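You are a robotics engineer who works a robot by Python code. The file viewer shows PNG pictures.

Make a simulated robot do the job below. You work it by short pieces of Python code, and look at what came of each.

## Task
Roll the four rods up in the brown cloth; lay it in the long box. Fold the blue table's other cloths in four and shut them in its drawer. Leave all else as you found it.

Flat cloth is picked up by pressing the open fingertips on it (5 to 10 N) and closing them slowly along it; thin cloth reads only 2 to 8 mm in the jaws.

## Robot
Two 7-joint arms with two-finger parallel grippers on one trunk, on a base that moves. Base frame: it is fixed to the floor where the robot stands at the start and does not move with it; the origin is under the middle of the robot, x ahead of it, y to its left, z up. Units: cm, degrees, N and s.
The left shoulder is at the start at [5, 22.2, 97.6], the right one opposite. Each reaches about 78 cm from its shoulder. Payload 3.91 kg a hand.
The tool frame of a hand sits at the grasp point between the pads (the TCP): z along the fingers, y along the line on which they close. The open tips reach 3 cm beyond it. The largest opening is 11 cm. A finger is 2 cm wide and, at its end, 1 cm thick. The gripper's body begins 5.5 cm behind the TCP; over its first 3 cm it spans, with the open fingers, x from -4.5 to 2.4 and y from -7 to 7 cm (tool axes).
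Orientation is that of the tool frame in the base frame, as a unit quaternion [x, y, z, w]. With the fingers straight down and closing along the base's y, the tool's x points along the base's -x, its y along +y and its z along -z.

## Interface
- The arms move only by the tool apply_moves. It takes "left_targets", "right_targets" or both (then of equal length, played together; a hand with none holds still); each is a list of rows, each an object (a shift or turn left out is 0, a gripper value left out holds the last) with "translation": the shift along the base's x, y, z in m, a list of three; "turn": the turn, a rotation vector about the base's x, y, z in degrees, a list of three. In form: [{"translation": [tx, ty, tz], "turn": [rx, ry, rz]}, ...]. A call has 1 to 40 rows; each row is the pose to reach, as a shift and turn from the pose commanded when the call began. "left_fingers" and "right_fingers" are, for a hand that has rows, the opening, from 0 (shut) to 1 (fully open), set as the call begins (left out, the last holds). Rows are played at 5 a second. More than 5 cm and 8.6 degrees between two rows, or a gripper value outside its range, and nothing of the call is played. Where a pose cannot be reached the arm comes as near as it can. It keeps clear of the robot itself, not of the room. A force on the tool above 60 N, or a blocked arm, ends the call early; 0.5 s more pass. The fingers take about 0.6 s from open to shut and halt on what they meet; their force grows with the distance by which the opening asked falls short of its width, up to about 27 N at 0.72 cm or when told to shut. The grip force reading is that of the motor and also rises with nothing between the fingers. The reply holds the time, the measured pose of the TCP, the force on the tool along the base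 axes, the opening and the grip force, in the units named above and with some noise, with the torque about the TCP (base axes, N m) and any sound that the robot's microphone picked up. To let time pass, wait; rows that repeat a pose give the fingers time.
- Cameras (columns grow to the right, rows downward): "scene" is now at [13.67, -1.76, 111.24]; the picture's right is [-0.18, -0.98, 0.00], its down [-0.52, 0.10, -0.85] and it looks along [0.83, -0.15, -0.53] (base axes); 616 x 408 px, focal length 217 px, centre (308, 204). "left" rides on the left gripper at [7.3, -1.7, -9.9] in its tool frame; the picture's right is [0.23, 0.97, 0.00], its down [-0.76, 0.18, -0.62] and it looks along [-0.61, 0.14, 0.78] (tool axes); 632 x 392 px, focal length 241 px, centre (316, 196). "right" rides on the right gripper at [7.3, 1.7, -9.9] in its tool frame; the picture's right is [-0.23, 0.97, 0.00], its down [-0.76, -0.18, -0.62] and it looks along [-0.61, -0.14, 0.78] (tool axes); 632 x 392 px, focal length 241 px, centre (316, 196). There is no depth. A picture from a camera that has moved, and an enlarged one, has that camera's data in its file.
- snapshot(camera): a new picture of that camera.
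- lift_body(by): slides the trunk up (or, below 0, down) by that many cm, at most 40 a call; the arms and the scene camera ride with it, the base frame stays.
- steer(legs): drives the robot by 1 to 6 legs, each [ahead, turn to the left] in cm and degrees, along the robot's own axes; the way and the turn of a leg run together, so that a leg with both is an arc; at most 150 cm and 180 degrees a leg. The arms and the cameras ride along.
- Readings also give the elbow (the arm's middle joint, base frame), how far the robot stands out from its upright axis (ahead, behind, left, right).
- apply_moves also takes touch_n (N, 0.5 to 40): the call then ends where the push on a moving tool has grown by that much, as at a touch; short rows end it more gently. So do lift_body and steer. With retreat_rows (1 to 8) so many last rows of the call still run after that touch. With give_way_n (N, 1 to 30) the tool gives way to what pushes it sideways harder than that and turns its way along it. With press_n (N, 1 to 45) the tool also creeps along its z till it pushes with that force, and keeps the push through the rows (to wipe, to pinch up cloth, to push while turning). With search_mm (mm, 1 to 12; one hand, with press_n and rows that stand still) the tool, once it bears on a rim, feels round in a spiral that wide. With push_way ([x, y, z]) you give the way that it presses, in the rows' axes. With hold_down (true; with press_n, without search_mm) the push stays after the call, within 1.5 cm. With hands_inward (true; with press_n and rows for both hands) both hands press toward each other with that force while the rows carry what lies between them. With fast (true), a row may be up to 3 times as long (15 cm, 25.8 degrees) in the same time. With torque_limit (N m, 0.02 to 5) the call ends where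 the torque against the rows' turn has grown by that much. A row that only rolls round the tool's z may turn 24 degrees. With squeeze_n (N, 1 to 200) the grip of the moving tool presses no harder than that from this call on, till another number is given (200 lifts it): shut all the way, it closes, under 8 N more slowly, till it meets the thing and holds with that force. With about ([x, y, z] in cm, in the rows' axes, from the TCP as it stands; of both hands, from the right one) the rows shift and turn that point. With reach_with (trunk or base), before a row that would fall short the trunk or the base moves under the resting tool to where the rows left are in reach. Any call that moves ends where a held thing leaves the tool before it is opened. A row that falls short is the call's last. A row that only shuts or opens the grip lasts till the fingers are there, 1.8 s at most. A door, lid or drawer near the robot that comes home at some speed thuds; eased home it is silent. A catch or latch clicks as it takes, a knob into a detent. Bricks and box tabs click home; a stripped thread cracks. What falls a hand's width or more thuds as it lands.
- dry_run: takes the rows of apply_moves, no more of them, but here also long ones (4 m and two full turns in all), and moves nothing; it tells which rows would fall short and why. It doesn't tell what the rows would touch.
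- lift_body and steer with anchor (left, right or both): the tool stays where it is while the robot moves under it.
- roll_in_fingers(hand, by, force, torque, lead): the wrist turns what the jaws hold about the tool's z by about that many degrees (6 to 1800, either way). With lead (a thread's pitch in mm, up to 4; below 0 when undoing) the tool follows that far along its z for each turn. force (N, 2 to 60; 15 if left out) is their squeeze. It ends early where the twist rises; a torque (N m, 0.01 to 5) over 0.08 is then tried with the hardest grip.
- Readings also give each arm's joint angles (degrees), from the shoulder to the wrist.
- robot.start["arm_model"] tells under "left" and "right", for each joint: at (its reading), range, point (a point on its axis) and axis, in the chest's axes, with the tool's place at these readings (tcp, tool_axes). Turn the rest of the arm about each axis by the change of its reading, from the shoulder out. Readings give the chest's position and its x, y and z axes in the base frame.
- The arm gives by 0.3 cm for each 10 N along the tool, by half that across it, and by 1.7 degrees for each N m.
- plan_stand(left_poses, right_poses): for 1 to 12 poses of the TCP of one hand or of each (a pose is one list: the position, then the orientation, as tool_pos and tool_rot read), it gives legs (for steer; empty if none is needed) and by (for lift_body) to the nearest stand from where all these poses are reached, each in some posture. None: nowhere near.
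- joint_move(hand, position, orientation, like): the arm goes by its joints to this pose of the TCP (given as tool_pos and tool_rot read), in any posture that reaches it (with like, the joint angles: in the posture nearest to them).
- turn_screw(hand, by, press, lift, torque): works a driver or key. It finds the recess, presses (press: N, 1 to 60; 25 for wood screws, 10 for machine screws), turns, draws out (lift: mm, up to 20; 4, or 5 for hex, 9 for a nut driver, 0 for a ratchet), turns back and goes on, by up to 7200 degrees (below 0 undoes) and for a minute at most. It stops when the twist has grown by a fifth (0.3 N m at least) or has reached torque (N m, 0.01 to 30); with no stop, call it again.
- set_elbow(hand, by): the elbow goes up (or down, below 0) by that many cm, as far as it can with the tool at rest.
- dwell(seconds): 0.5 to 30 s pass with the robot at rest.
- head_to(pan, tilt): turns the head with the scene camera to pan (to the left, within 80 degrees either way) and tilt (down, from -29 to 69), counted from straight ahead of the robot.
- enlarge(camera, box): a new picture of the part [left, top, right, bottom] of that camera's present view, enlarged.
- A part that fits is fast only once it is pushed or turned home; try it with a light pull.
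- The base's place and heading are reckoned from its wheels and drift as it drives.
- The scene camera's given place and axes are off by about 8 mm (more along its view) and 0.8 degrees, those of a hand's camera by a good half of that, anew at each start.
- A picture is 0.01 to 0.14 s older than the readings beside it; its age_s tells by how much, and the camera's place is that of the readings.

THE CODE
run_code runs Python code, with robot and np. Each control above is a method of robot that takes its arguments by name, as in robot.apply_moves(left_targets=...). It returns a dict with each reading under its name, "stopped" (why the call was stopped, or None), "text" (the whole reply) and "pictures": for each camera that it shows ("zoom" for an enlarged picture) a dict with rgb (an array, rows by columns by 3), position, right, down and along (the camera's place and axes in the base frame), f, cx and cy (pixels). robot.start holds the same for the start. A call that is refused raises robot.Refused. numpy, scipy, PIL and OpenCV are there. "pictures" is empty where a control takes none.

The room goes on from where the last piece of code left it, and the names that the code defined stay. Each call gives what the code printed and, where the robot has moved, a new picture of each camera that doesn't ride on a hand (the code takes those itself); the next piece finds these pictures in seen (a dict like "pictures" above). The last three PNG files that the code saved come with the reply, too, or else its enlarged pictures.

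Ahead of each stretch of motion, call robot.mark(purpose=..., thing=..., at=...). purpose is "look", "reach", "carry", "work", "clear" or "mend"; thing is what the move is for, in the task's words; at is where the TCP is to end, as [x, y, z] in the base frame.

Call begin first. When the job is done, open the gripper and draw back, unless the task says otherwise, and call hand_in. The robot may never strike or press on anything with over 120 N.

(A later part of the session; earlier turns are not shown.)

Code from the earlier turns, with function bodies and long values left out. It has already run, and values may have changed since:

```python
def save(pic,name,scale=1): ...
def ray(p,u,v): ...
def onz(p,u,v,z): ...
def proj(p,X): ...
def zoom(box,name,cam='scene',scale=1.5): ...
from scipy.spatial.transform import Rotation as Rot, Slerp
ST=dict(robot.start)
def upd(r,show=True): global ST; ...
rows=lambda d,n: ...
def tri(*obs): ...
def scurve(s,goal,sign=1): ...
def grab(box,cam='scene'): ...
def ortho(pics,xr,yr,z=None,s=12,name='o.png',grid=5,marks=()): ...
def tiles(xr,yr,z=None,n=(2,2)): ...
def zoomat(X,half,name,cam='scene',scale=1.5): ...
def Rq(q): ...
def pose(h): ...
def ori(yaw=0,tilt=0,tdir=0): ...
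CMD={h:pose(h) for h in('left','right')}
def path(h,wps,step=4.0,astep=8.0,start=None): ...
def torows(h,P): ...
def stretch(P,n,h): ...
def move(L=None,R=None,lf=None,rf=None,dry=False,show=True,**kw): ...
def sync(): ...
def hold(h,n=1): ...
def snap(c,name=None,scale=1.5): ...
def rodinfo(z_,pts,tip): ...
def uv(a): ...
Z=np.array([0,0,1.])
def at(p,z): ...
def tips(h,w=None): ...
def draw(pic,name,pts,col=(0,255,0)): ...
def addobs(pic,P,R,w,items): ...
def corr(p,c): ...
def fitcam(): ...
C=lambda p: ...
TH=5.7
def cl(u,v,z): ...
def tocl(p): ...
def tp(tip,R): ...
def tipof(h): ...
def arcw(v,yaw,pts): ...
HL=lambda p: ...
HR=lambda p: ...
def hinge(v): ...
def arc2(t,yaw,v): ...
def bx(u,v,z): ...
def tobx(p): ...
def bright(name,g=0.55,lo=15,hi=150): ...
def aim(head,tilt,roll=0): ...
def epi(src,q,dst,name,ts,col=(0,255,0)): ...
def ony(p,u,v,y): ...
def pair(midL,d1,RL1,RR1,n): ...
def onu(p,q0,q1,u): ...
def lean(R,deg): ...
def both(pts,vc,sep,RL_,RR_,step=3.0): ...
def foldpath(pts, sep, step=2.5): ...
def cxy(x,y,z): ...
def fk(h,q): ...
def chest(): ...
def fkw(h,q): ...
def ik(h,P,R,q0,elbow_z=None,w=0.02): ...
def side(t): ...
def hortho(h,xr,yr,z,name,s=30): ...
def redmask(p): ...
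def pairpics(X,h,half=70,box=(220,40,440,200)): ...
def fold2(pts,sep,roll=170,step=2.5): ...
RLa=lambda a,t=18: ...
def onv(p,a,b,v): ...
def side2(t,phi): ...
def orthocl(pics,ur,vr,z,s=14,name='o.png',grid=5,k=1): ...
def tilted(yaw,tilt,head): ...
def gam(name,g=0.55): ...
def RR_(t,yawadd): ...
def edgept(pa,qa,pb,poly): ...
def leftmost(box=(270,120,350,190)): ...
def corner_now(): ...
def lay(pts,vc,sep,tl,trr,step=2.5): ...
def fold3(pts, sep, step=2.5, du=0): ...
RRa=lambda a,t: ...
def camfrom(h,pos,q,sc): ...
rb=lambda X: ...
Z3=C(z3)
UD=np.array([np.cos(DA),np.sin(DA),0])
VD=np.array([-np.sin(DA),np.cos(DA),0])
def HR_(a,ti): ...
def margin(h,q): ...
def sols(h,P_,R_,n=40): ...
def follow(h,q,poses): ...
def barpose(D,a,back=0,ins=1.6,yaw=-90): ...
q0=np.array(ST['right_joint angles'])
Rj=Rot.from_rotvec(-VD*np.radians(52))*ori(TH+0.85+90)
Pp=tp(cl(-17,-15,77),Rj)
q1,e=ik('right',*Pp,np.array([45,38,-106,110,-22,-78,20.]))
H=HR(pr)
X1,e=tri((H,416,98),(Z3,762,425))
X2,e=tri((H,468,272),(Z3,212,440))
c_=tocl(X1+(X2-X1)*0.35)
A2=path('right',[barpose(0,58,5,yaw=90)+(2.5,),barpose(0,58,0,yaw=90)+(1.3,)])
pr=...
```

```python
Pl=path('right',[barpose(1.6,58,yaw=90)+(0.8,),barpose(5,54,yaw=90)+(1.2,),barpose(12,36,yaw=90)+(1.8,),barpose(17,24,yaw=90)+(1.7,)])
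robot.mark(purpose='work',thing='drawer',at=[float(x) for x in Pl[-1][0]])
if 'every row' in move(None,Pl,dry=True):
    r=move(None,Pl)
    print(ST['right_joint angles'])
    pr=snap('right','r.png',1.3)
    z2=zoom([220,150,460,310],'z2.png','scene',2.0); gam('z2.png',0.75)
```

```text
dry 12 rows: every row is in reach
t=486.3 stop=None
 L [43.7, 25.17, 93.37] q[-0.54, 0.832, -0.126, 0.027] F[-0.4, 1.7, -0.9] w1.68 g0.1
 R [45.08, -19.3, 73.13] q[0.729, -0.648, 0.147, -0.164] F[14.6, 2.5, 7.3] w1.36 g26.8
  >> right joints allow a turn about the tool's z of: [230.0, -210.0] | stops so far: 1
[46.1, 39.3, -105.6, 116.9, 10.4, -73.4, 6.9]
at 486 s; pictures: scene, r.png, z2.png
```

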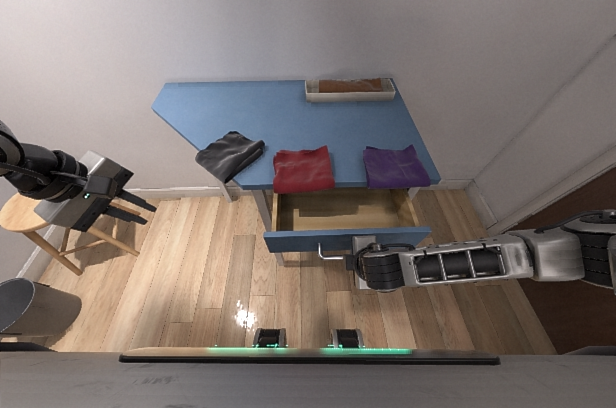

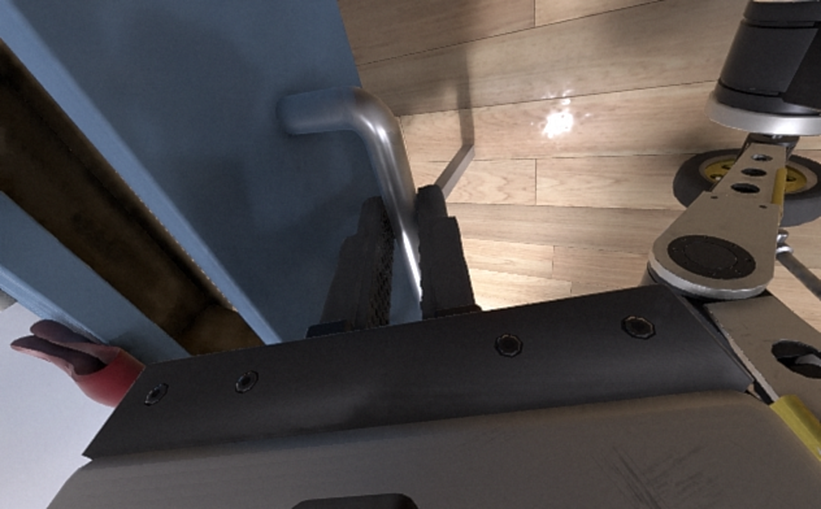

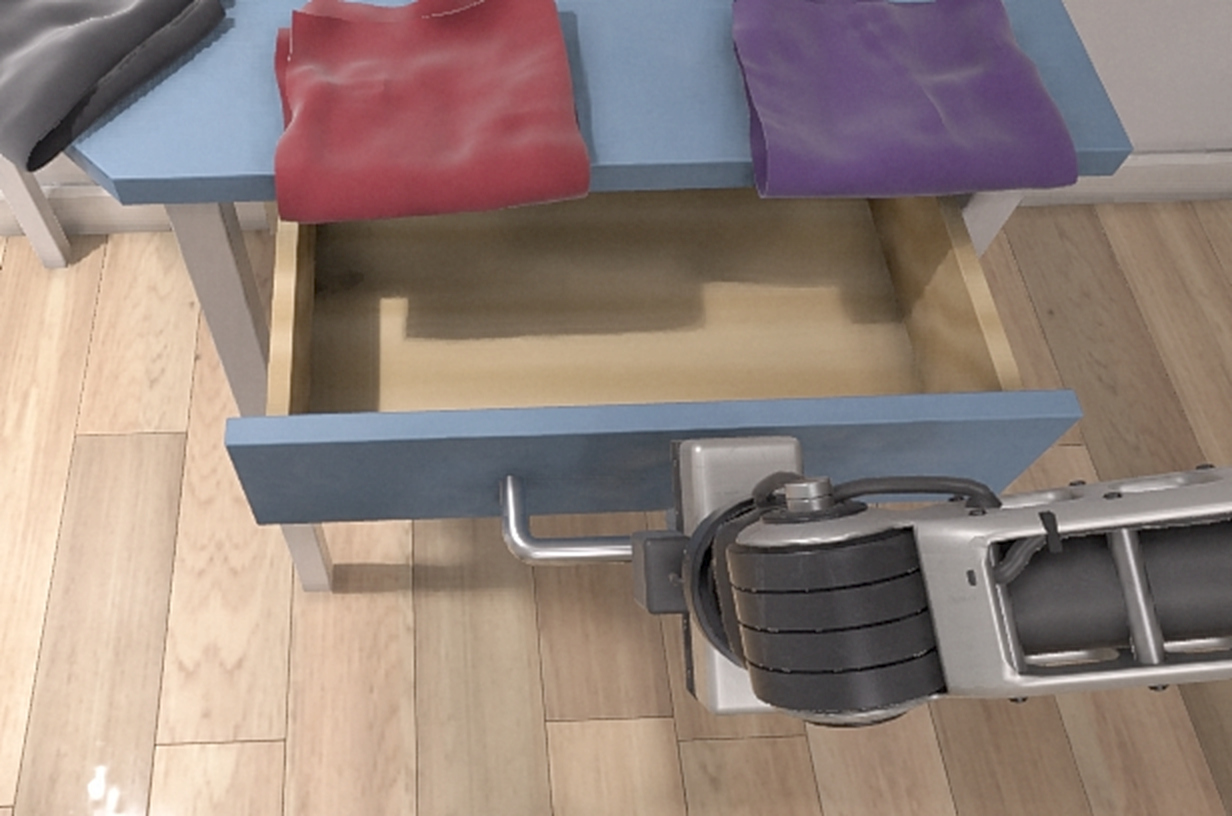

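```python
Z2=C(z2)
print('front top',[tocl(onz(Z2,*q,77.1)) for q in [(228,418),(1074,391),(226,445),(1081,414)]])
for z_ in (75,76,76.5): print('sides',z_,[tocl(onz(Z2,*q,z_)) for q in [(297,230),(291,410),(940,200),(1003,388)]])
for z_ in (67,68,69): print('floor',z_,[tocl(onz(Z2,*q,z_)) for q in [(314,240),(308,400),(868,200),(920,385)]])
sync()
Pl=path('right',[barpose(21,14,yaw=90)+(1.4,),barpose(26.5,0,yaw=90)+(1.2,)],start=barpose(17,24,yaw=90))
if 'every row' in move(None,Pl,dry=True):
    robot.mark(purpose='work',thing='drawer',at=[float(x) for x in Pl[-1][0]])
    r=move(None,Pl,touch_n=18)
    print(ST['right_joint angles'],tocl(tipof('right')))
    pr=snap('right','r.png',1.3)
    z2=zoom([220,150,460,310],'z2.png','scene',2.0); gam('z2.png',0.75)
```

```text
front top [array([-16.64,   9.53,  77.1 ]), array([-16.23, -33.36,  77.1 ]), array([-18.11,   9.5 ,  77.1 ]), array([-17.52, -33.28,  77.1 ])]
sides 75 [array([-3.58,  7.  , 75.  ]), array([-15.22,   6.71,  75.  ]), array([ -2.37, -31.01,  75.  ]), array([-14.89, -31.  ,  75.  ])]
sides 76 [array([-4.31,  6.85, 76.  ]), array([-15.72,   6.56,  76.  ]), array([ -3.12, -30.44,  76.  ]), array([-15.4 , -30.43,  76.  ])]
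sides 76.5 [array([-4.67,  6.77, 76.5 ]), array([-15.97,   6.49,  76.5 ]), array([ -3.49, -30.16,  76.5 ]), array([-15.66, -30.15,  76.5 ])]
floor 67 [array([ 1.36,  7.06, 67.  ]), array([-10.55,   6.91,  67.  ]), array([  3.74, -30.66,  67.  ]), array([-10.49, -30.54,  67.  ])]
floor 68 [array([ 0.65,  6.93, 68.  ]), array([-11.07,   6.78,  68.  ]), array([  2.99, -30.17,  68.  ]), array([-11.  , -30.06,  68.  ])]
floor 69 [array([-6.00e-02,  6.79e+00,  6.90e+01]), array([-11.58,   6.65,  69.  ]), array([  2.24, -29.68,  69.  ]), array([-11.52, -29.57,  69.  ])]
dry 8 rows: every row is in reach
t=490.7 stop=None
 L [43.71, 25.17, 93.38] q[-0.54, 0.832, -0.126, 0.027] F[-0.3, 1.8, -0.8] w1.68 g0.0
 R [35.47, -20.36, 73.1] q[0.746, -0.666, 0.004, -0.001] F[16.4, 2.0, 11.4] w1.36 g27.2
  >> right joints allow a turn about the tool's z of: [230.0, -200.0] | stops so far: 1
[44.6, 40.9, -104.2, 122.3, 35.3, -76.3, 0.8] [-32.22 -14.14  70.1 ]
at 491 s; pictures: scene, r.png, z2.png
```

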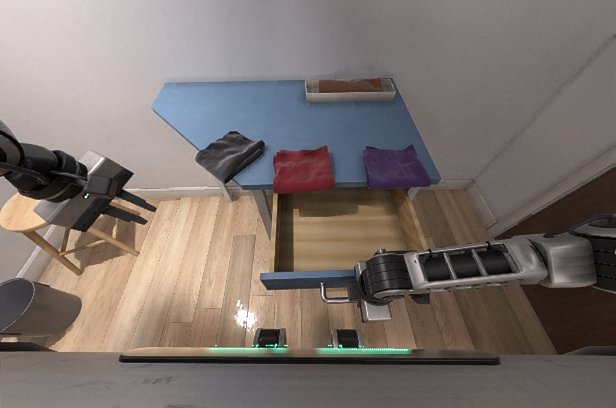

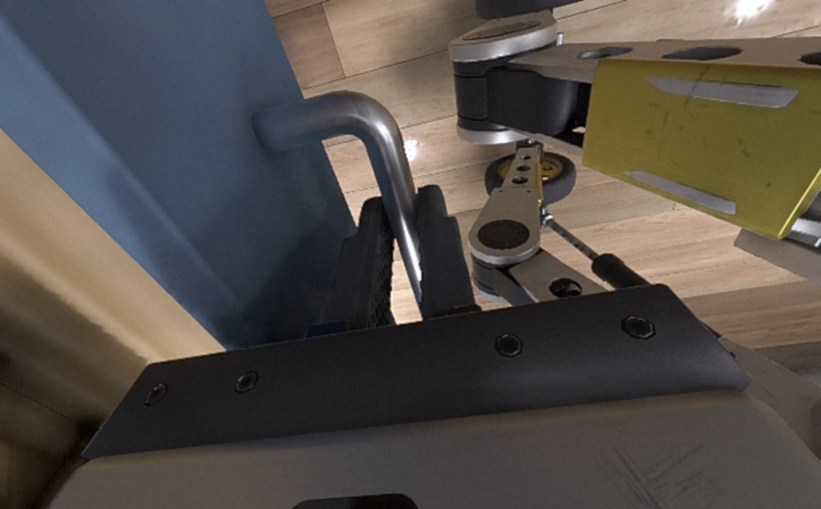

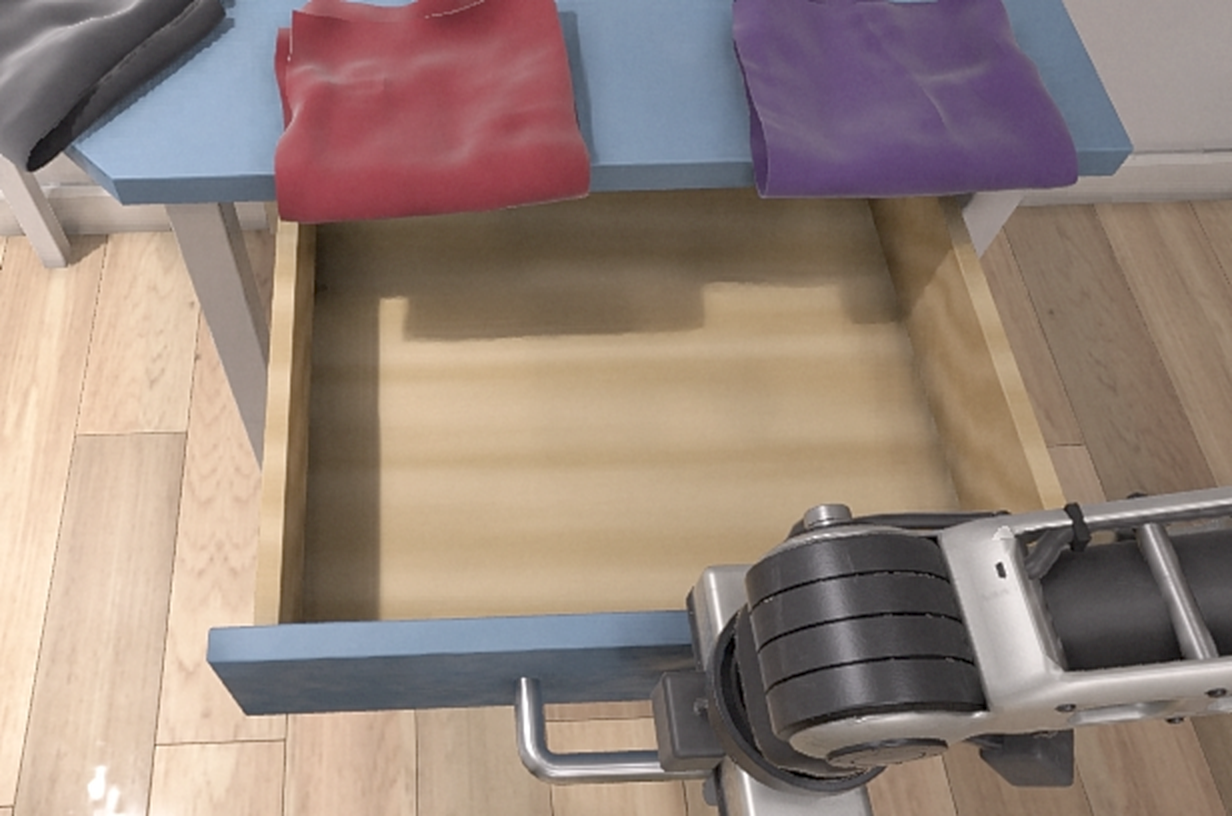

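```python
sync()
def Rg(a): return Rot.from_rotvec(-VD*np.radians(a))*ori(TH+0.85+90)
t0=tipof('right')
A1=hold('right',1)+path('right',[tp(t0+0.4*UD+4*Z,Rg(0))+(2.2,),tp(cl(-29.5,-15,81),Rg(3))+(3.5,)])
A2=path('right',[tp(cl(-21,-21,84),Rg(30))+(4,),tp(cl(-11,-27.2,81.3),Rg(64))+(3.5,)],start=A1[-1],astep=8.4)
A3=path('right',[tp(cl(-3.6,-27.2,80.3),Rg(68))+(1.5,)],start=A2[-1])
B=path('right',[tp(cl(-5,-21,80.8),Rg(62))+(2,),tp(cl(-9,-20.2,80.5),Rg(50))+(2,),tp(cl(-15,-20.2,77),Rg(28))+(2,),tp(cl(-20,-20.2,70.5),Rg(5))+(2,)],start=A3[-1])
print(len(A1),len(A2),len(A3),len(B))
if 'every row' in move(None,A1+A2+A3+B,dry=True):
    robot.mark(purpose='clear',thing='drawer',at=[float(x) for x in A1[-1][0]])
    r=move(None,A1,rf=0.28,show=False); print(r['stopped'],ST['right_force'])
    robot.mark(purpose='reach',thing='purple cloth',at=[float(x) for x in A3[-1][0]])
    r=move(None,A2,rf=0.58)
    print(ST['right_joint angles'])
    pr=snap('right','r.png',1.5); gam('r.png',0.7)
    z2=zoom([220,150,460,310],'z2.png','scene',2.0); gam('z2.png',0.75)
```

```text
6 9 5 13
dry 33 rows: every row is in reach
None [0.6, 1.6, 0.7]
Traceback (most recent call last):
  File "code215", line 13, in <module>
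    r=move(None,A2,rf=0.58)
  File "code12", line 45, in move
    r=upd(robot.apply_moves(**a,**kw),show)
          ~~~~~~~~~~~~~~~~~^^^^^^^^^^
Refused: row 1 steps farther than a row can; nothing moved
at 493 s; pictures: scene
```

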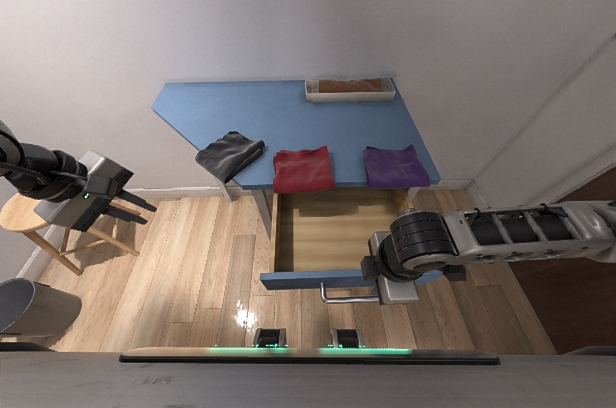

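```python
print(r['text']); print(tocl(tipof('right')), CMD['right'][0], A1[-1][0])
```

```text
t: 493.2
left_tool_pos: [43.67, 25.15, 93.41]
left_tool_rot: [-0.539, 0.832, -0.126, 0.027]
left_force: [-0.2, 2.0, -1.1]
left_wrist_torque: [-0.3, -0.21, 0.04]
left_width: 1.68
left_grip_force: 0.0
left_joint angles: [108.2, 92.1, -121.7, 129.9, -96.5, 65.5, -80.1]
left_elbow: [15.8, 43.1, 117.0]
right_tool_pos: [37.22, -21.15, 83.45]
right_tool_rot: [0.745, -0.667, 0.002, -0.011]
right_force: [0.6, 1.6, 0.7]
right_wrist_torque: [-0.19, 0.13, -0.17]
right_width: 3.08
right_grip_force: 0.0
right_joint angles: [54.4, 46.8, -96.0, 138.0, 48.8, -87.0, 1.0]
right_elbow: [39.0, -50.1, 105.0]
right joints allow a turn about the tool's z of: [200.0, -200.0]
trunk travel left (down, up): [-42.1, 6.2]
robot x, y, heading: [13.57, -8.96, 3.5]
stands out: [37.0, 29.0, 58.0, 49.0]
chest position: [13.54, -9.17, 117.86]
chest axes: [[0.9976, 0.0686, 0.0], [-0.0686, 0.9976, 0.0], [0.0, 0.0, 1.0]]
head pan, tilt: [0.0, 56.0]
stops so far: 1
[-30.52 -15.05  80.45] [ 37.22 -21.15  83.45] [ 38.1296739  -20.97367609  83.9958886 ]
at 493 s; pictures: none, as the robot has not moved
```

```python
sync()
A2=path('right',[tp(cl(-21,-21,84),Rg(28))+(3.3,),tp(cl(-11,-27.2,81.3),Rg(64))+(3.3,)],astep=8.0)
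if 'every row' in move(None,A2,dry=True):
    robot.mark(purpose='reach',thing='purple cloth',at=[float(x) for x in A3[-1][0]])
    r=move(None,A2,rf=0.58)
    print(ST['right_joint angles'])
    pr=snap('right','r.png',1.5); gam('r.png',0.7)
    z2=zoom([220,150,460,310],'z2.png','scene',2.0); gam('z2.png',0.75)
```

```text
dry 9 rows: every row is in reach
t=495.4 stop=None
 L [43.67, 25.16, 93.41] q[-0.54, 0.832, -0.127, 0.028] F[-0.3, 1.9, -0.9] w1.68 g0.1
 R [55.27, -31.61, 82.59] q[0.631, -0.565, 0.355, -0.395] F[-0.4, 1.8, -0.4] w6.36 g0.1
  >> right joints allow a turn about the tool's z of: [280.0, -210.0] | stops so far: 1
[42.1, 64.9, -99.8, 120.3, -36.3, -60.6, 22.2]
at 495 s; pictures: scene, r.png, z2.png
```

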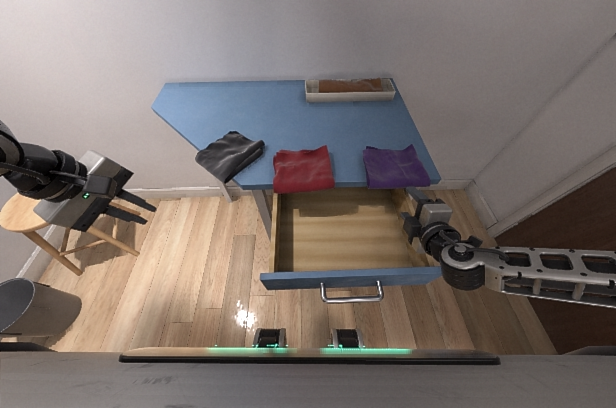

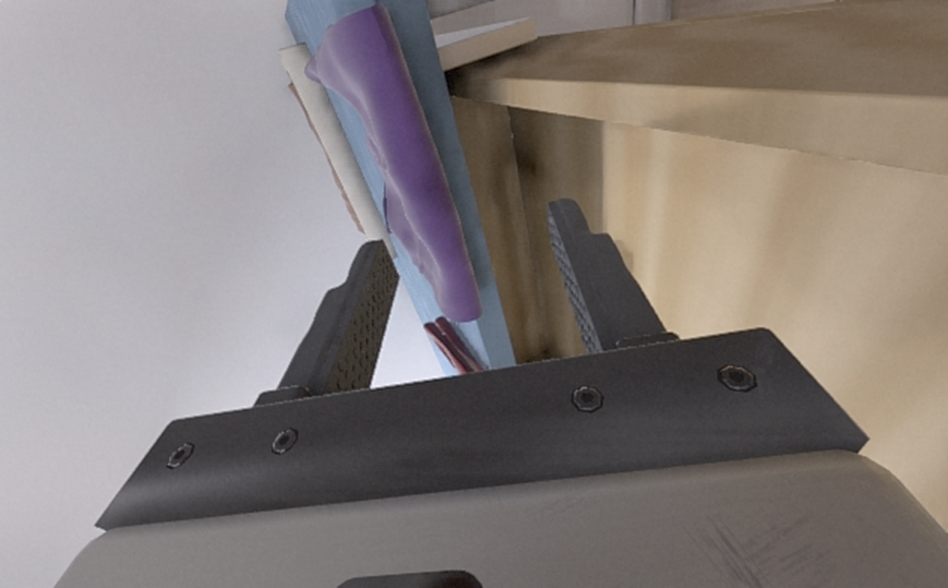

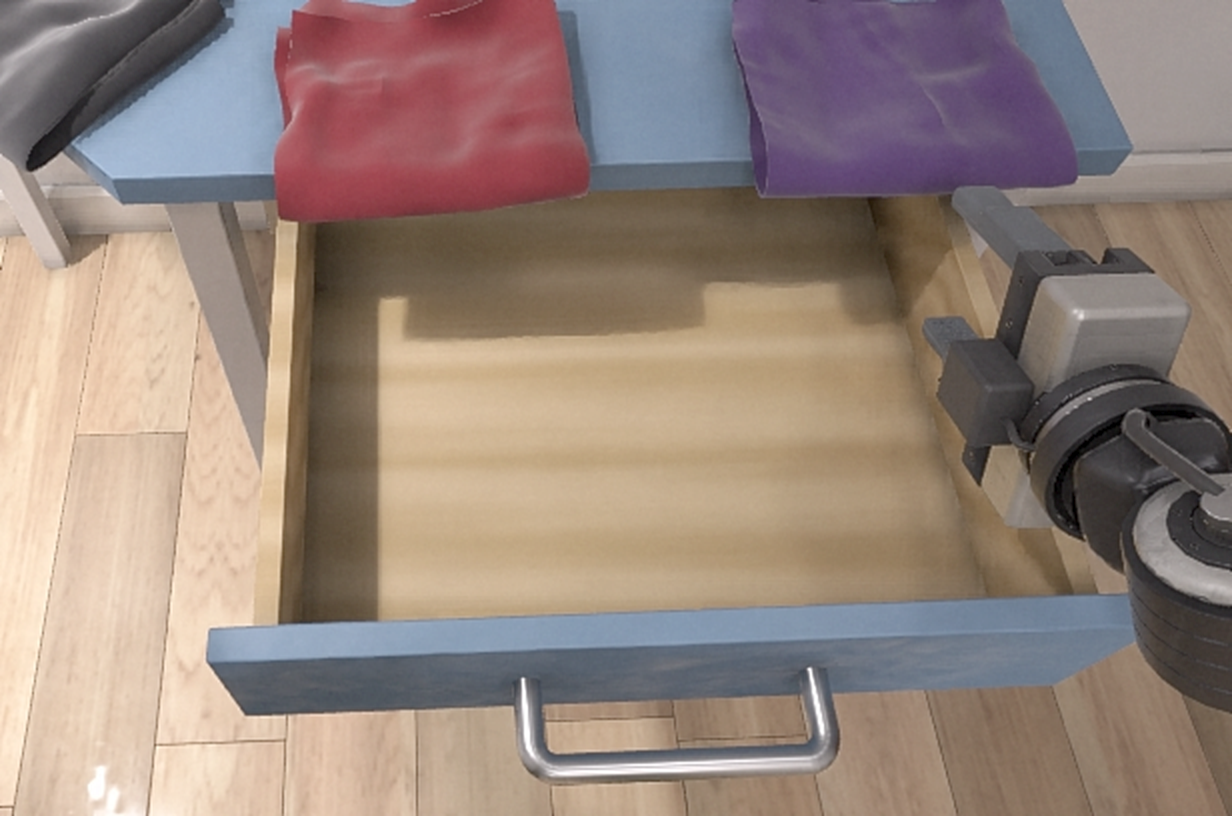

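```python
Z2=C(z2); H=HR(pr)
print('spine R',tocl(tri((H,380,10),(Z2,1074,180))[0]),tri((H,380,10),(Z2,1074,180))[1],'spine L',tocl(tri((H,475,317),(Z2,765,193))[0]))
print('table lower edge',[tocl(onz(H,*q,77.5)) for q in [(430,10),(470,180),(512,350)]])
print('table top edge',[tocl(onu(H,*q,-2.9)) for q in [(300,10),(455,350)]],[tocl(onz(Z2,*q,80)) for q in [(680,163),(1128,147)]])
print('spine bottom',[tocl(onu(H,*q,-5.0)) for q in [(388,12),(435,160),(480,305)]])
X,e=edgept(Z2,(955,250),H,[(455,95),(700,130),(945,172)]); print('right wall inner top',tocl(X),e)
X,e=tri((H,602,127),(Z2,838,284)); print('shadow corner on floor',tocl(X),e)
print('front',[tocl(onz(Z2,*q,77.1)) for q in [(208,629),(1125,594),(208,660),(1130,622)]])
print('sides',[tocl(onz(Z2,*q,76)) for q in [(297,230),(279,620),(940,200),(1078,592)]])
```

```text
spine R [ -5.56 -35.23  80.69] 0.03 spine L [ -5.85 -18.67  80.62]
table lower edge [array([ -2.48, -34.8 ,  77.5 ]), array([ -2.42, -26.19,  77.5 ]), array([ -2.81, -10.39,  77.5 ])]
table top edge [array([ -2.9 , -35.98,  83.28]), array([ -2.9 , -13.82,  82.28])] [array([ -3.27, -14.56,  80.  ]), array([ -2.77, -39.55,  80.  ])]
spine bottom [array([ -5.  , -35.1 ,  80.23]), array([ -5.  , -28.93,  80.07]), array([ -5.  , -18.75,  79.87])]
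right wall inner top [ -6.54 -30.47  75.8 ] 0.04
shadow corner on floor [ -3.78 -26.62  68.24] 0.06
front [array([-27.15,   9.52,  77.1 ]), array([-26.64, -32.19,  77.1 ]), array([-28.51,   9.39,  77.1 ]), array([-27.91, -31.96,  77.1 ])]
sides [array([-4.36,  6.84, 76.  ]), array([-26.51,   6.52,  76.  ]), array([ -3.17, -30.43,  76.  ]), array([-26.17, -30.71,  76.  ])]
at 495 s; pictures: none, as the robot has not moved
```

```python
sync()
A3=path('right',[tp(cl(-3.3,-27.0,80.35),Rg(69))+(1.6,)])
r=move(None,A3,show=False); print(r['stopped'],ST['right_force'])
r=move(None,hold('right',1),rf=0.0)
zr=zoom([200,30,420,230],'zr.png','right',1.4); gam('zr.png',0.6)
z1=zoomat(cl(-2,-27,80),50,'z1.png'); gam('z1.png',0.7)
```

```text
None [1.1, 2.5, -0.3]
t=497.5 stop=None
 L [43.67, 25.15, 93.4] q[-0.54, 0.832, -0.127, 0.028] F[-0.1, 1.7, -1.3] w1.68 g0.1
 R [62.71, -30.56, 81.51] q[0.616, -0.549, 0.378, -0.419] F[0.9, 2.3, -0.3] w1.04 g26.9
  >> right joints allow a turn about the tool's z of: [280.0, -220.0] | stops so far: 1
at 498 s; pictures: scene, zr.png, z1.png
```

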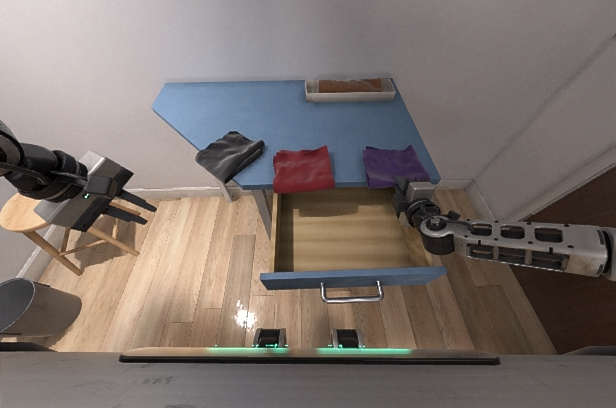

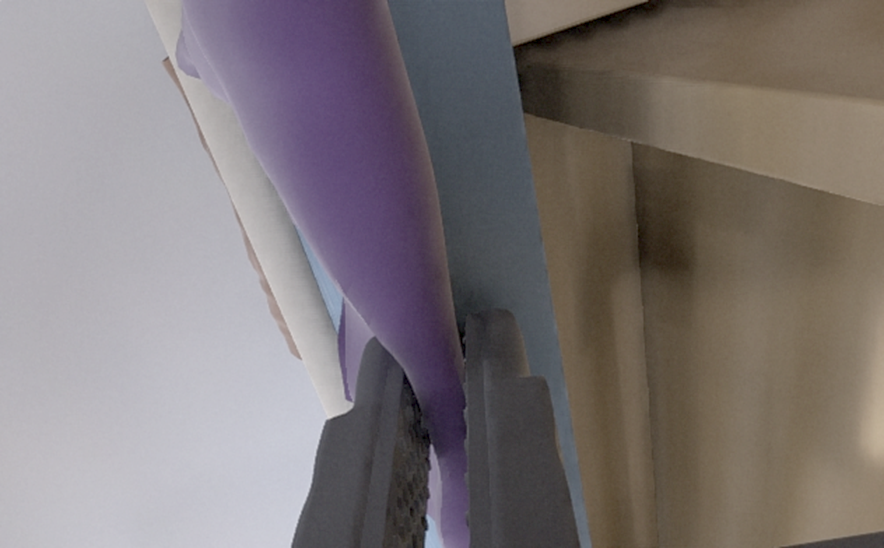

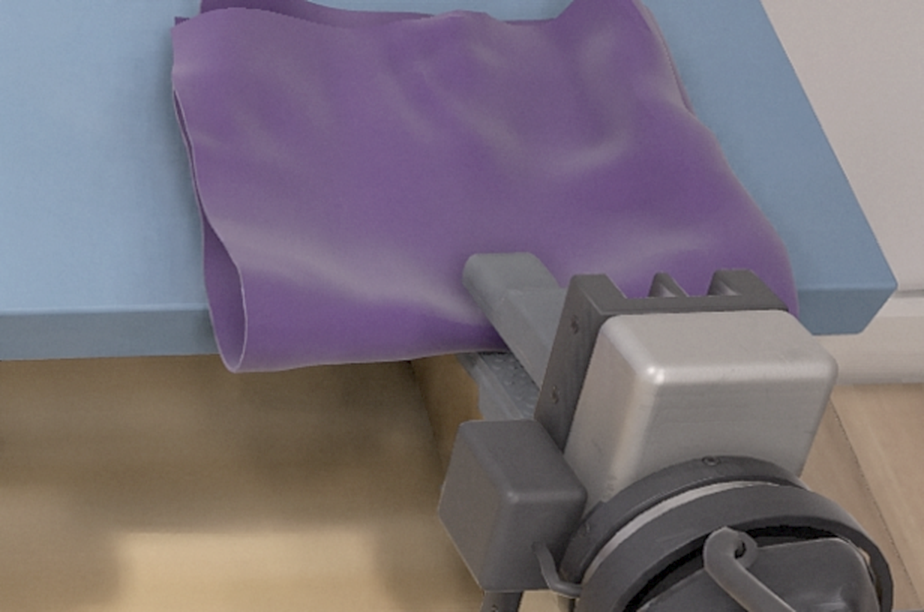

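```python
sync(); VP=-20.3
def slideoff(v0,v1,zend,uend=-18.8,k=1.0):
    return [(-4.8,v0+(v1-v0)*0.67,80.8,66),(-7,v1,80.8,60),(-11,v1,80.0,50),(-14.3,v1,77.9,38),(-16,v1,75.9,28),(-17.7,v1,(75.9+zend)/2-0.3,18),(uend,v1,zend,10)]
B=path('right',[tp(cl(u_,v_,z_),Rg(a_))+(1.8,) for u_,v_,z_,a_ in slideoff(-27,VP,70.7)],astep=7)
if 'every row' in move(None,B,dry=True):
    robot.mark(purpose='carry',thing='purple cloth',at=[float(x) for x in B[-1][0]])
    r=move(None,B)
    print(ST['right_joint angles'])
    pr=snap('right','r.png',1.5); gam('r.png',0.7)
    z2=zoom([240,170,460,310],'z2.png','scene',2.0); gam('z2.png',0.7)
```

```text
dry 16 rows: every row is in reach
t=501.1 stop=None
 L [43.67, 25.15, 93.4] q[-0.54, 0.832, -0.126, 0.027] F[-0.4, 2.0, -1.3] w1.68 g0.1
 R [48.89, -25.23, 73.55] q[0.742, -0.664, 0.057, -0.067] F[2.2, 0.5, 1.7] w0.8 g27.1
  >> right joints allow a turn about the tool's z of: [260.0, -190.0] | stops so far: 1
[54.7, 47.9, -101.7, 110.7, 40.7, -62.6, -13.8]
at 501 s; pictures: scene, r.png, z2.png
```

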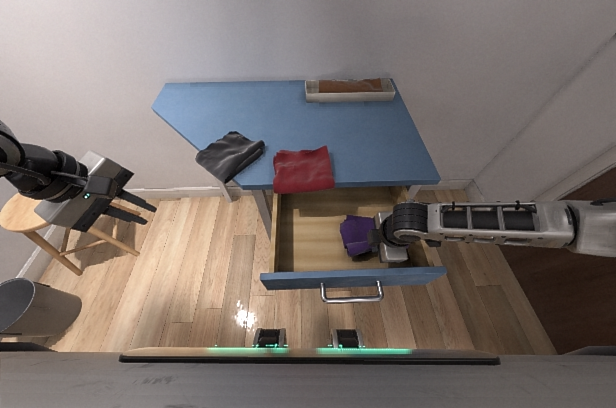

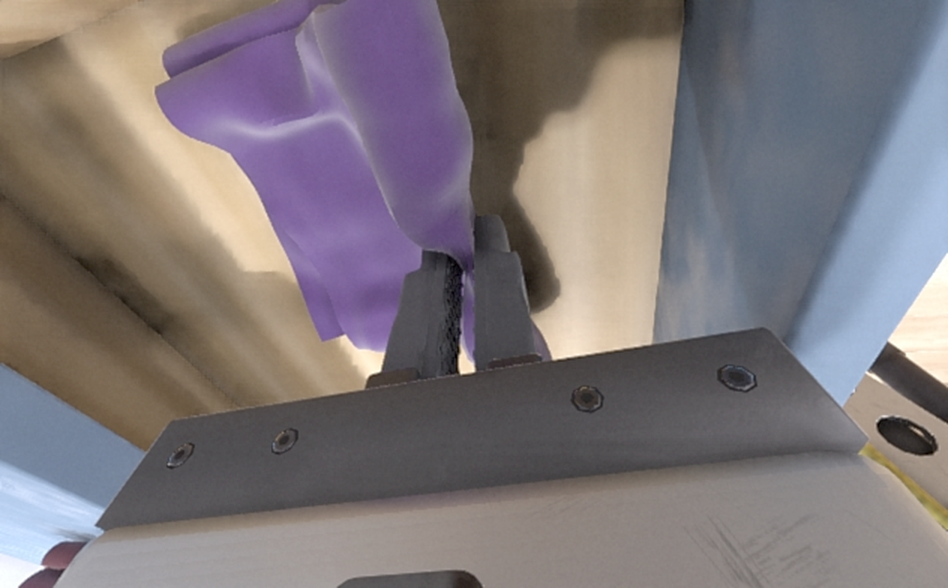

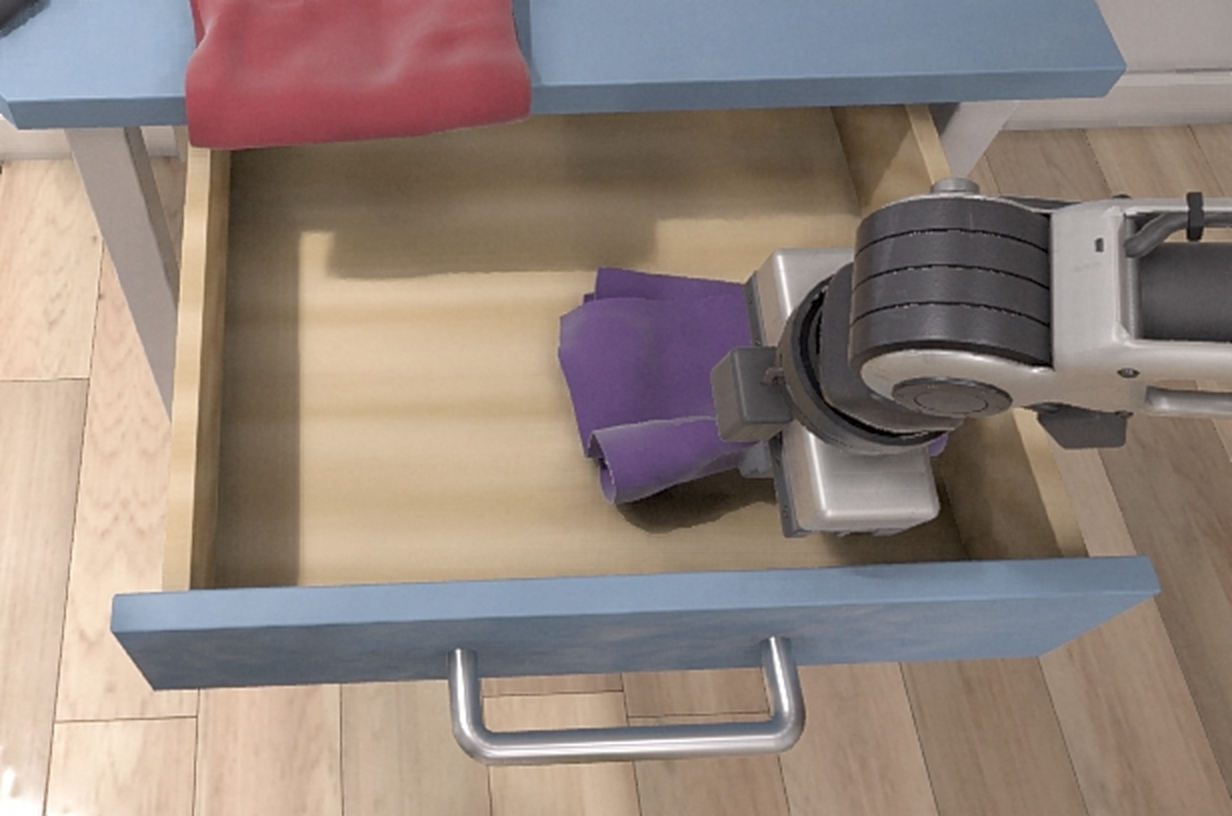

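```python
sync()
def release(v,z0,u0=-18.8):
    return [(u0-1.0,v,z0-0.2,6),(u0-2.6,v,z0+0.8,3),(u0-3.4,v,z0+3.5,3),(u0-2.5,v+1,z0+8,10)]
B=path('right',[tp(cl(u_,v_,z_),Rg(a_))+(1.6,) for u_,v_,z_,a_ in release(VP,70.7)])
A2=path('right',[tp(cl(-16,-10,83),Rg(38))+(3.3,),tp(cl(-11.5,-1.0,81.0),Rg(64))+(3.3,)],start=B[-1],astep=8)
A3=path('right',[tp(cl(-3.7,-1.0,80.3),Rg(69))+(1.6,)],start=A2[-1])
if 'every row' in move(None,B+A2+A3,dry=True):
    robot.mark(purpose='clear',thing='purple cloth',at=[float(x) for x in B[-1][0]])
    r=move(None,B,rf=0.28)
    pr=snap('right','r0.png',1.3); gam('r0.png',0.7)
    if not r['stopped']:
        robot.mark(purpose='reach',thing='red cloth',at=[float(x) for x in A3[-1][0]])
        A2=path('right',[tp(cl(-16,-10,83),Rg(38))+(3.3,),tp(cl(-11.5,-1.0,81.0),Rg(64))+(3.3,)],astep=8)
        r=move(None,A2,rf=0.6)
        print(ST['right_joint angles'])
        pr=snap('right','r.png',1.5); gam('r.png',0.7)
        z2=zoom([240,140,460,290],'z2.png','scene',2.0); gam('z2.png',0.7)
```

```text
dry 21 rows: every row is in reach
t=503.3 stop=None
 L [43.67, 25.15, 93.4] q[-0.54, 0.832, -0.126, 0.027] F[-0.4, 1.9, -1.5] w1.68 g0.1
 R [46.41, -24.46, 81.71] q[0.744, -0.662, 0.059, -0.066] F[0.2, 0.3, 0.9] w3.08 g0.0
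  >> right joints allow a turn about the tool's z of: [250.0, -190.0] | stops so far: 1
t=505.3 stop=None
 L [43.67, 25.18, 93.38] q[-0.54, 0.832, -0.126, 0.027] F[-0.2, 1.4, -1.6] w1.68 g0.0
 R [52.13, -5.55, 82.33] q[0.632, -0.564, 0.352, -0.397] F[0.0, 1.7, 1.0] w6.6 g0.1
  >> right joints allow a turn about the tool's z of: [190.0, -230.0] | stops so far: 1
[51.4, 12.6, -111.1, 104.5, -17.3, -94.8, 18.2]
at 505 s; pictures: scene, r0.png, r.png, z2.png
```

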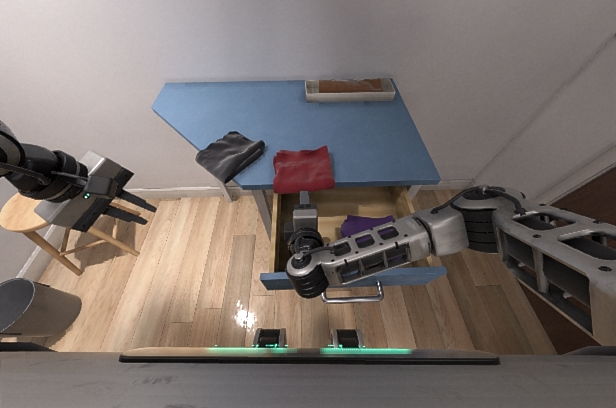

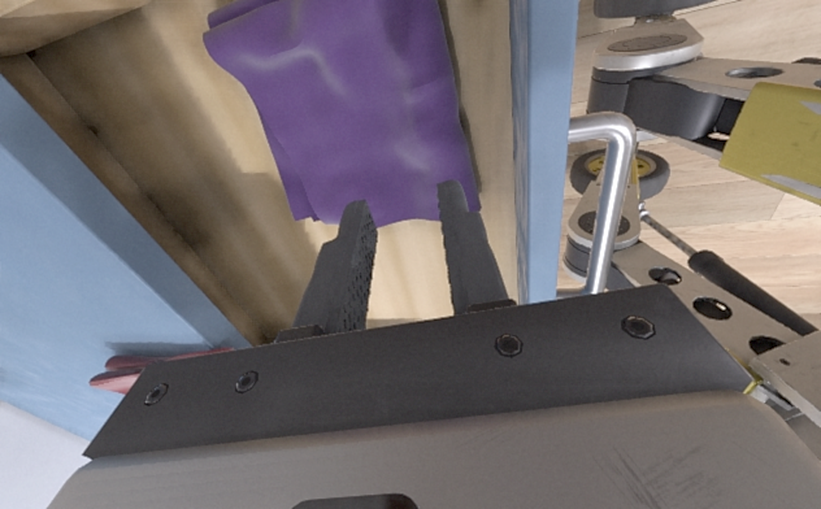

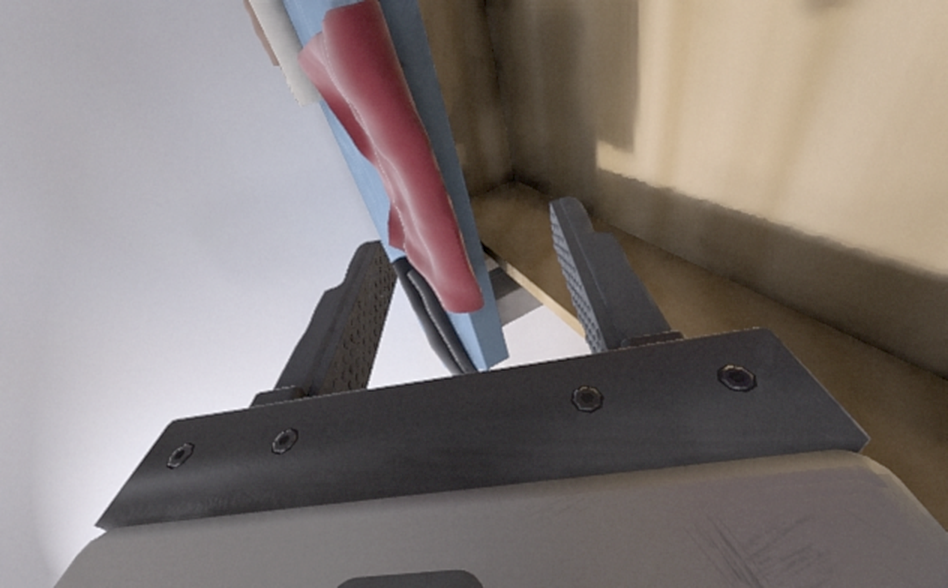

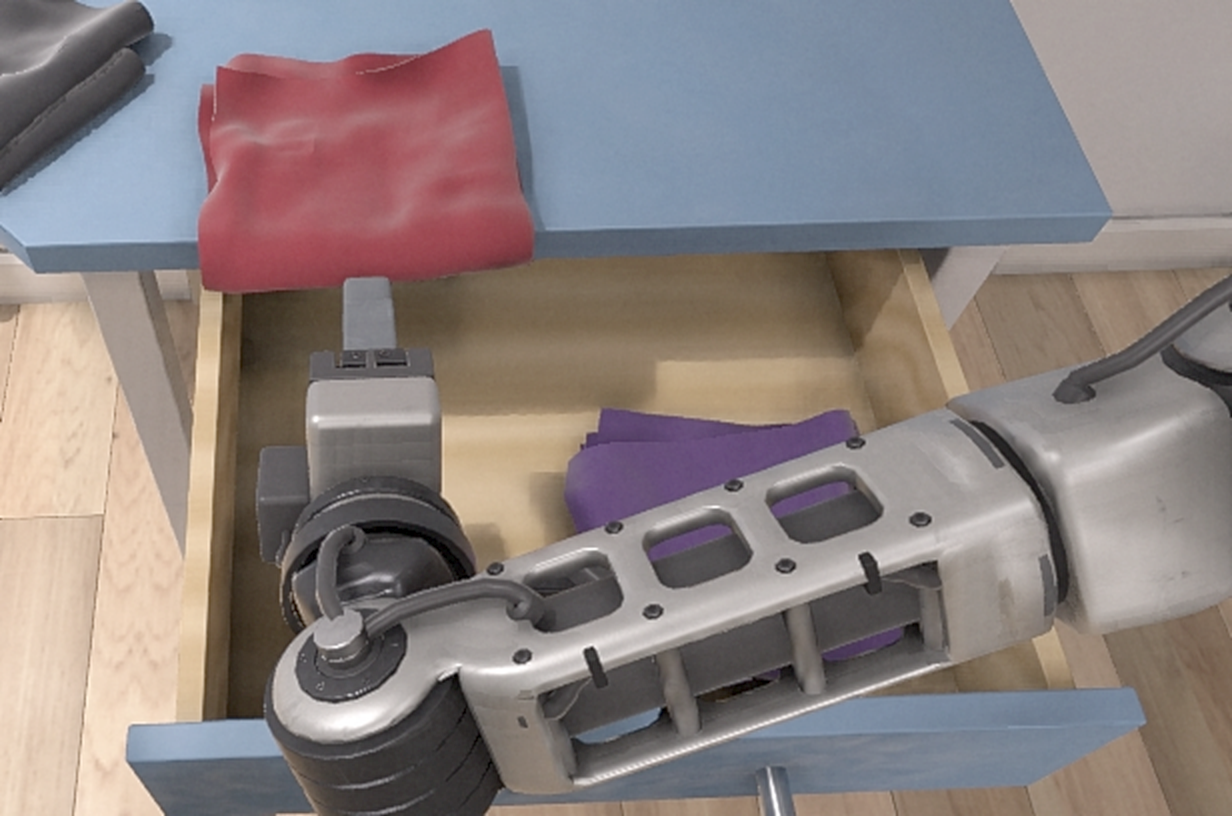

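```python
Z2=C(z2); H=HR(pr)
Xr,e1=tri((H,372,4),(Z2,532,258)); Xl,e2=tri((H,476,308),(Z2,205,287)); print(tocl(Xr),e1,tocl(Xl),e2)
print('table lower edge',[tocl(onz(H,*q,77.5)) for q in [(418,5),(465,180),(507,352)]])
print('spine bottom',[tocl(onu(H,*q,-5.6)) for q in [(383,10),(438,170),(484,300)]])
print('purple',[tocl(onz(Z2,*q,69)) for q in [(603,410),(850,410),(568,470),(575,530)]])
print('back wall',tocl(onz(H,515,183,68)))
```

```text
[-5.34 -9.21 80.45] 0.05 [-6.4   7.04 80.13] 0.1
table lower edge [array([-2.31, -8.77, 77.5 ]), array([-2.81,  0.09, 77.5 ]), array([-2.63, 16.83, 77.5 ])]
spine bottom [array([-5.6 , -8.89, 80.15]), array([-5.6 , -2.11, 79.81]), array([-5.6 ,  7.31, 79.26])]
purple [array([ -7.57, -14.29,  69.  ]), array([ -7.93, -28.43,  69.  ]), array([-11.36, -11.86,  69.  ]), array([-14.98, -11.84,  69.  ])]
back wall [ 8.8   7.26 68.  ]
at 505 s; pictures: none, as the robot has not moved
```

```python
sync()
A3=path('right',[tp(cl(-3.55,-1.0,80.3),Rg(69))+(1.6,)])
pts=[(-4.6,-4,80.9,68),(-5.2,-15,80.9,66),(-6.2,-19,80.9,63),(-8.5,-20.3,80.9,58),(-12.5,-20.3,80.5,48),(-15.8,-20.3,79.2,38),(-17.4,-20.3,77.4,29),(-18.7,-20.3,74.8,20),(-19.6,-20.3,72.6,13)]
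B=path('right',[tp(cl(u_,v_,z_),Rg(a_))+(1.8,) for u_,v_,z_,a_ in pts],astep=7,start=A3[-1])
if 'every row' in move(None,A3+B,dry=True):
    r=move(None,A3,show=False); print(r['stopped'],ST['right_force'])
    r=move(None,hold('right',1),rf=0.0)
    zr=zoom([200,30,420,230],'zr.png','right',1.3); gam('zr.png',0.6)
    if 0.4<ST['right_width']<1.6:
        robot.mark(purpose='carry',thing='red cloth',at=[float(x) for x in B[-1][0]])
        r=move(None,B[:11])
        z1=zoom([270,120,450,240],'z1.png','scene',1.6); gam('z1.png',0.7)
        print(tocl(tipof('right')))
```

```text
dry 30 rows: every row is in reach
None [-0.4, 0.2, 0.6]
t=507.4 stop=None
 L [43.67, 25.15, 93.4] q[-0.54, 0.832, -0.127, 0.028] F[-0.3, 1.6, -1.6] w1.68 g0.2
 R [59.95, -4.78, 81.44] q[0.617, -0.549, 0.376, -0.421] F[0.0, -0.3, -0.2] w1.2 g26.9
  >> right joints allow a turn about the tool's z of: [190.0, -220.0] | stops so far: 1
t=510.1 stop=None
 L [43.67, 25.15, 93.39] q[-0.54, 0.832, -0.127, 0.028] F[0.0, 1.5, -1.1] w1.68 g0.0
 R [59.4, -21.59, 82.27] q[0.634, -0.565, 0.353, -0.393] F[0.0, 1.1, 0.7] w1.2 g26.9
  >> right joints allow a turn about the tool's z of: [250.0, -220.0] | stops so far: 1
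[ -5.86 -17.7   80.94]
at 510 s; pictures: scene, zr.png, z1.png
```

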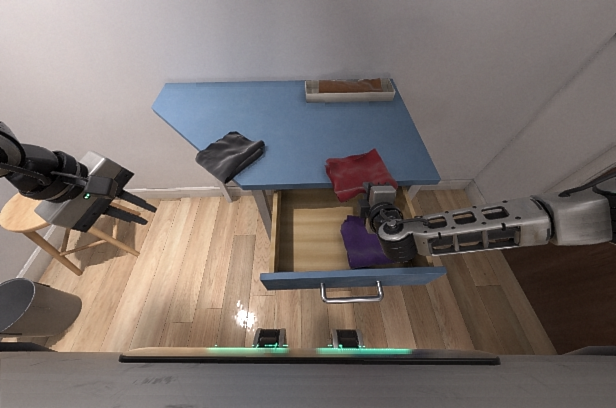

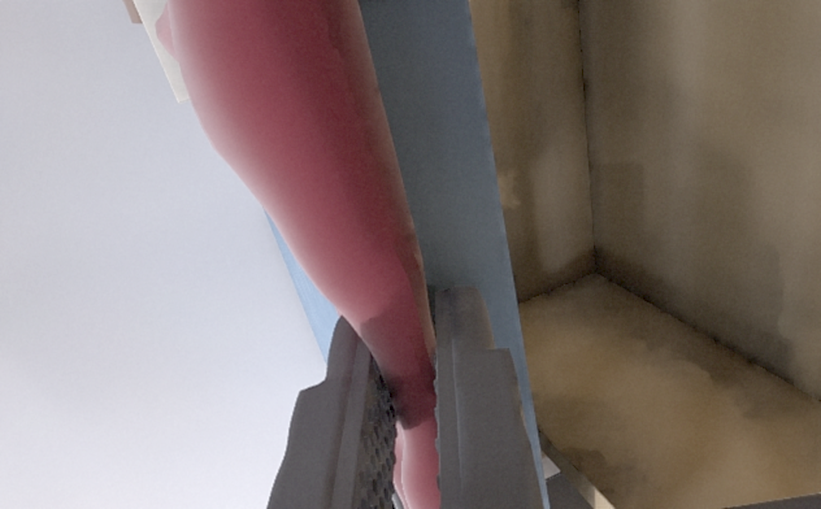

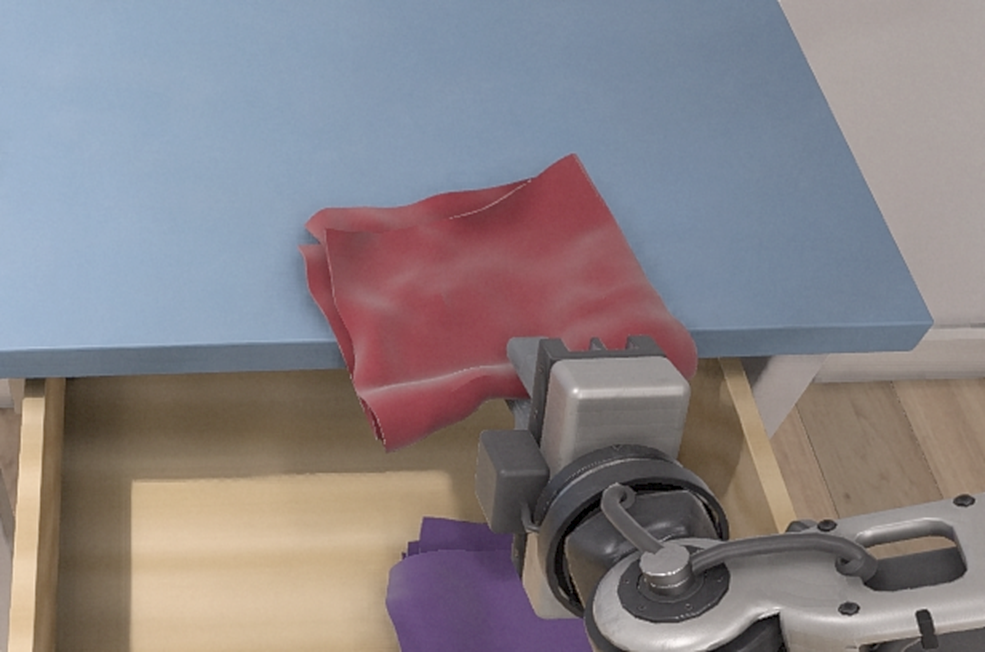

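```python
sync()
pts=[(-6.8,-20,80.9,62),(-9,-20.8,80.9,57),(-12.5,-20.6,80.5,48),(-15.8,-20.3,79.2,38),(-17.4,-20.3,77.4,29),(-18.7,-20.3,74.8,20),(-19.6,-20.3,72.6,13)]
B=path('right',[tp(cl(u_,v_,z_),Rg(a_))+(1.8,) for u_,v_,z_,a_ in pts],astep=7)
if 'every row' in move(None,B,dry=True):
    r=move(None,B)
    pr=snap('right','r.png',1.5); gam('r.png',0.7)
    z2=zoom([290,180,450,290],'z2.png','scene',1.8); gam('z2.png',0.7)
```

```text
dry 14 rows: every row is in reach
t=513.3 stop=None
 L [43.67, 25.15, 93.41] q[-0.54, 0.832, -0.127, 0.028] F[0.1, 1.2, -1.1] w1.68 g0.1
 R [48.01, -25.36, 75.45] q[0.742, -0.661, 0.076, -0.085] F[1.0, -0.1, 0.2] w0.8 g27.0
  >> right joints allow a turn about the tool's z of: [260.0, -190.0] | stops so far: 1
at 514 s; pictures: scene, r.png, z2.png
```

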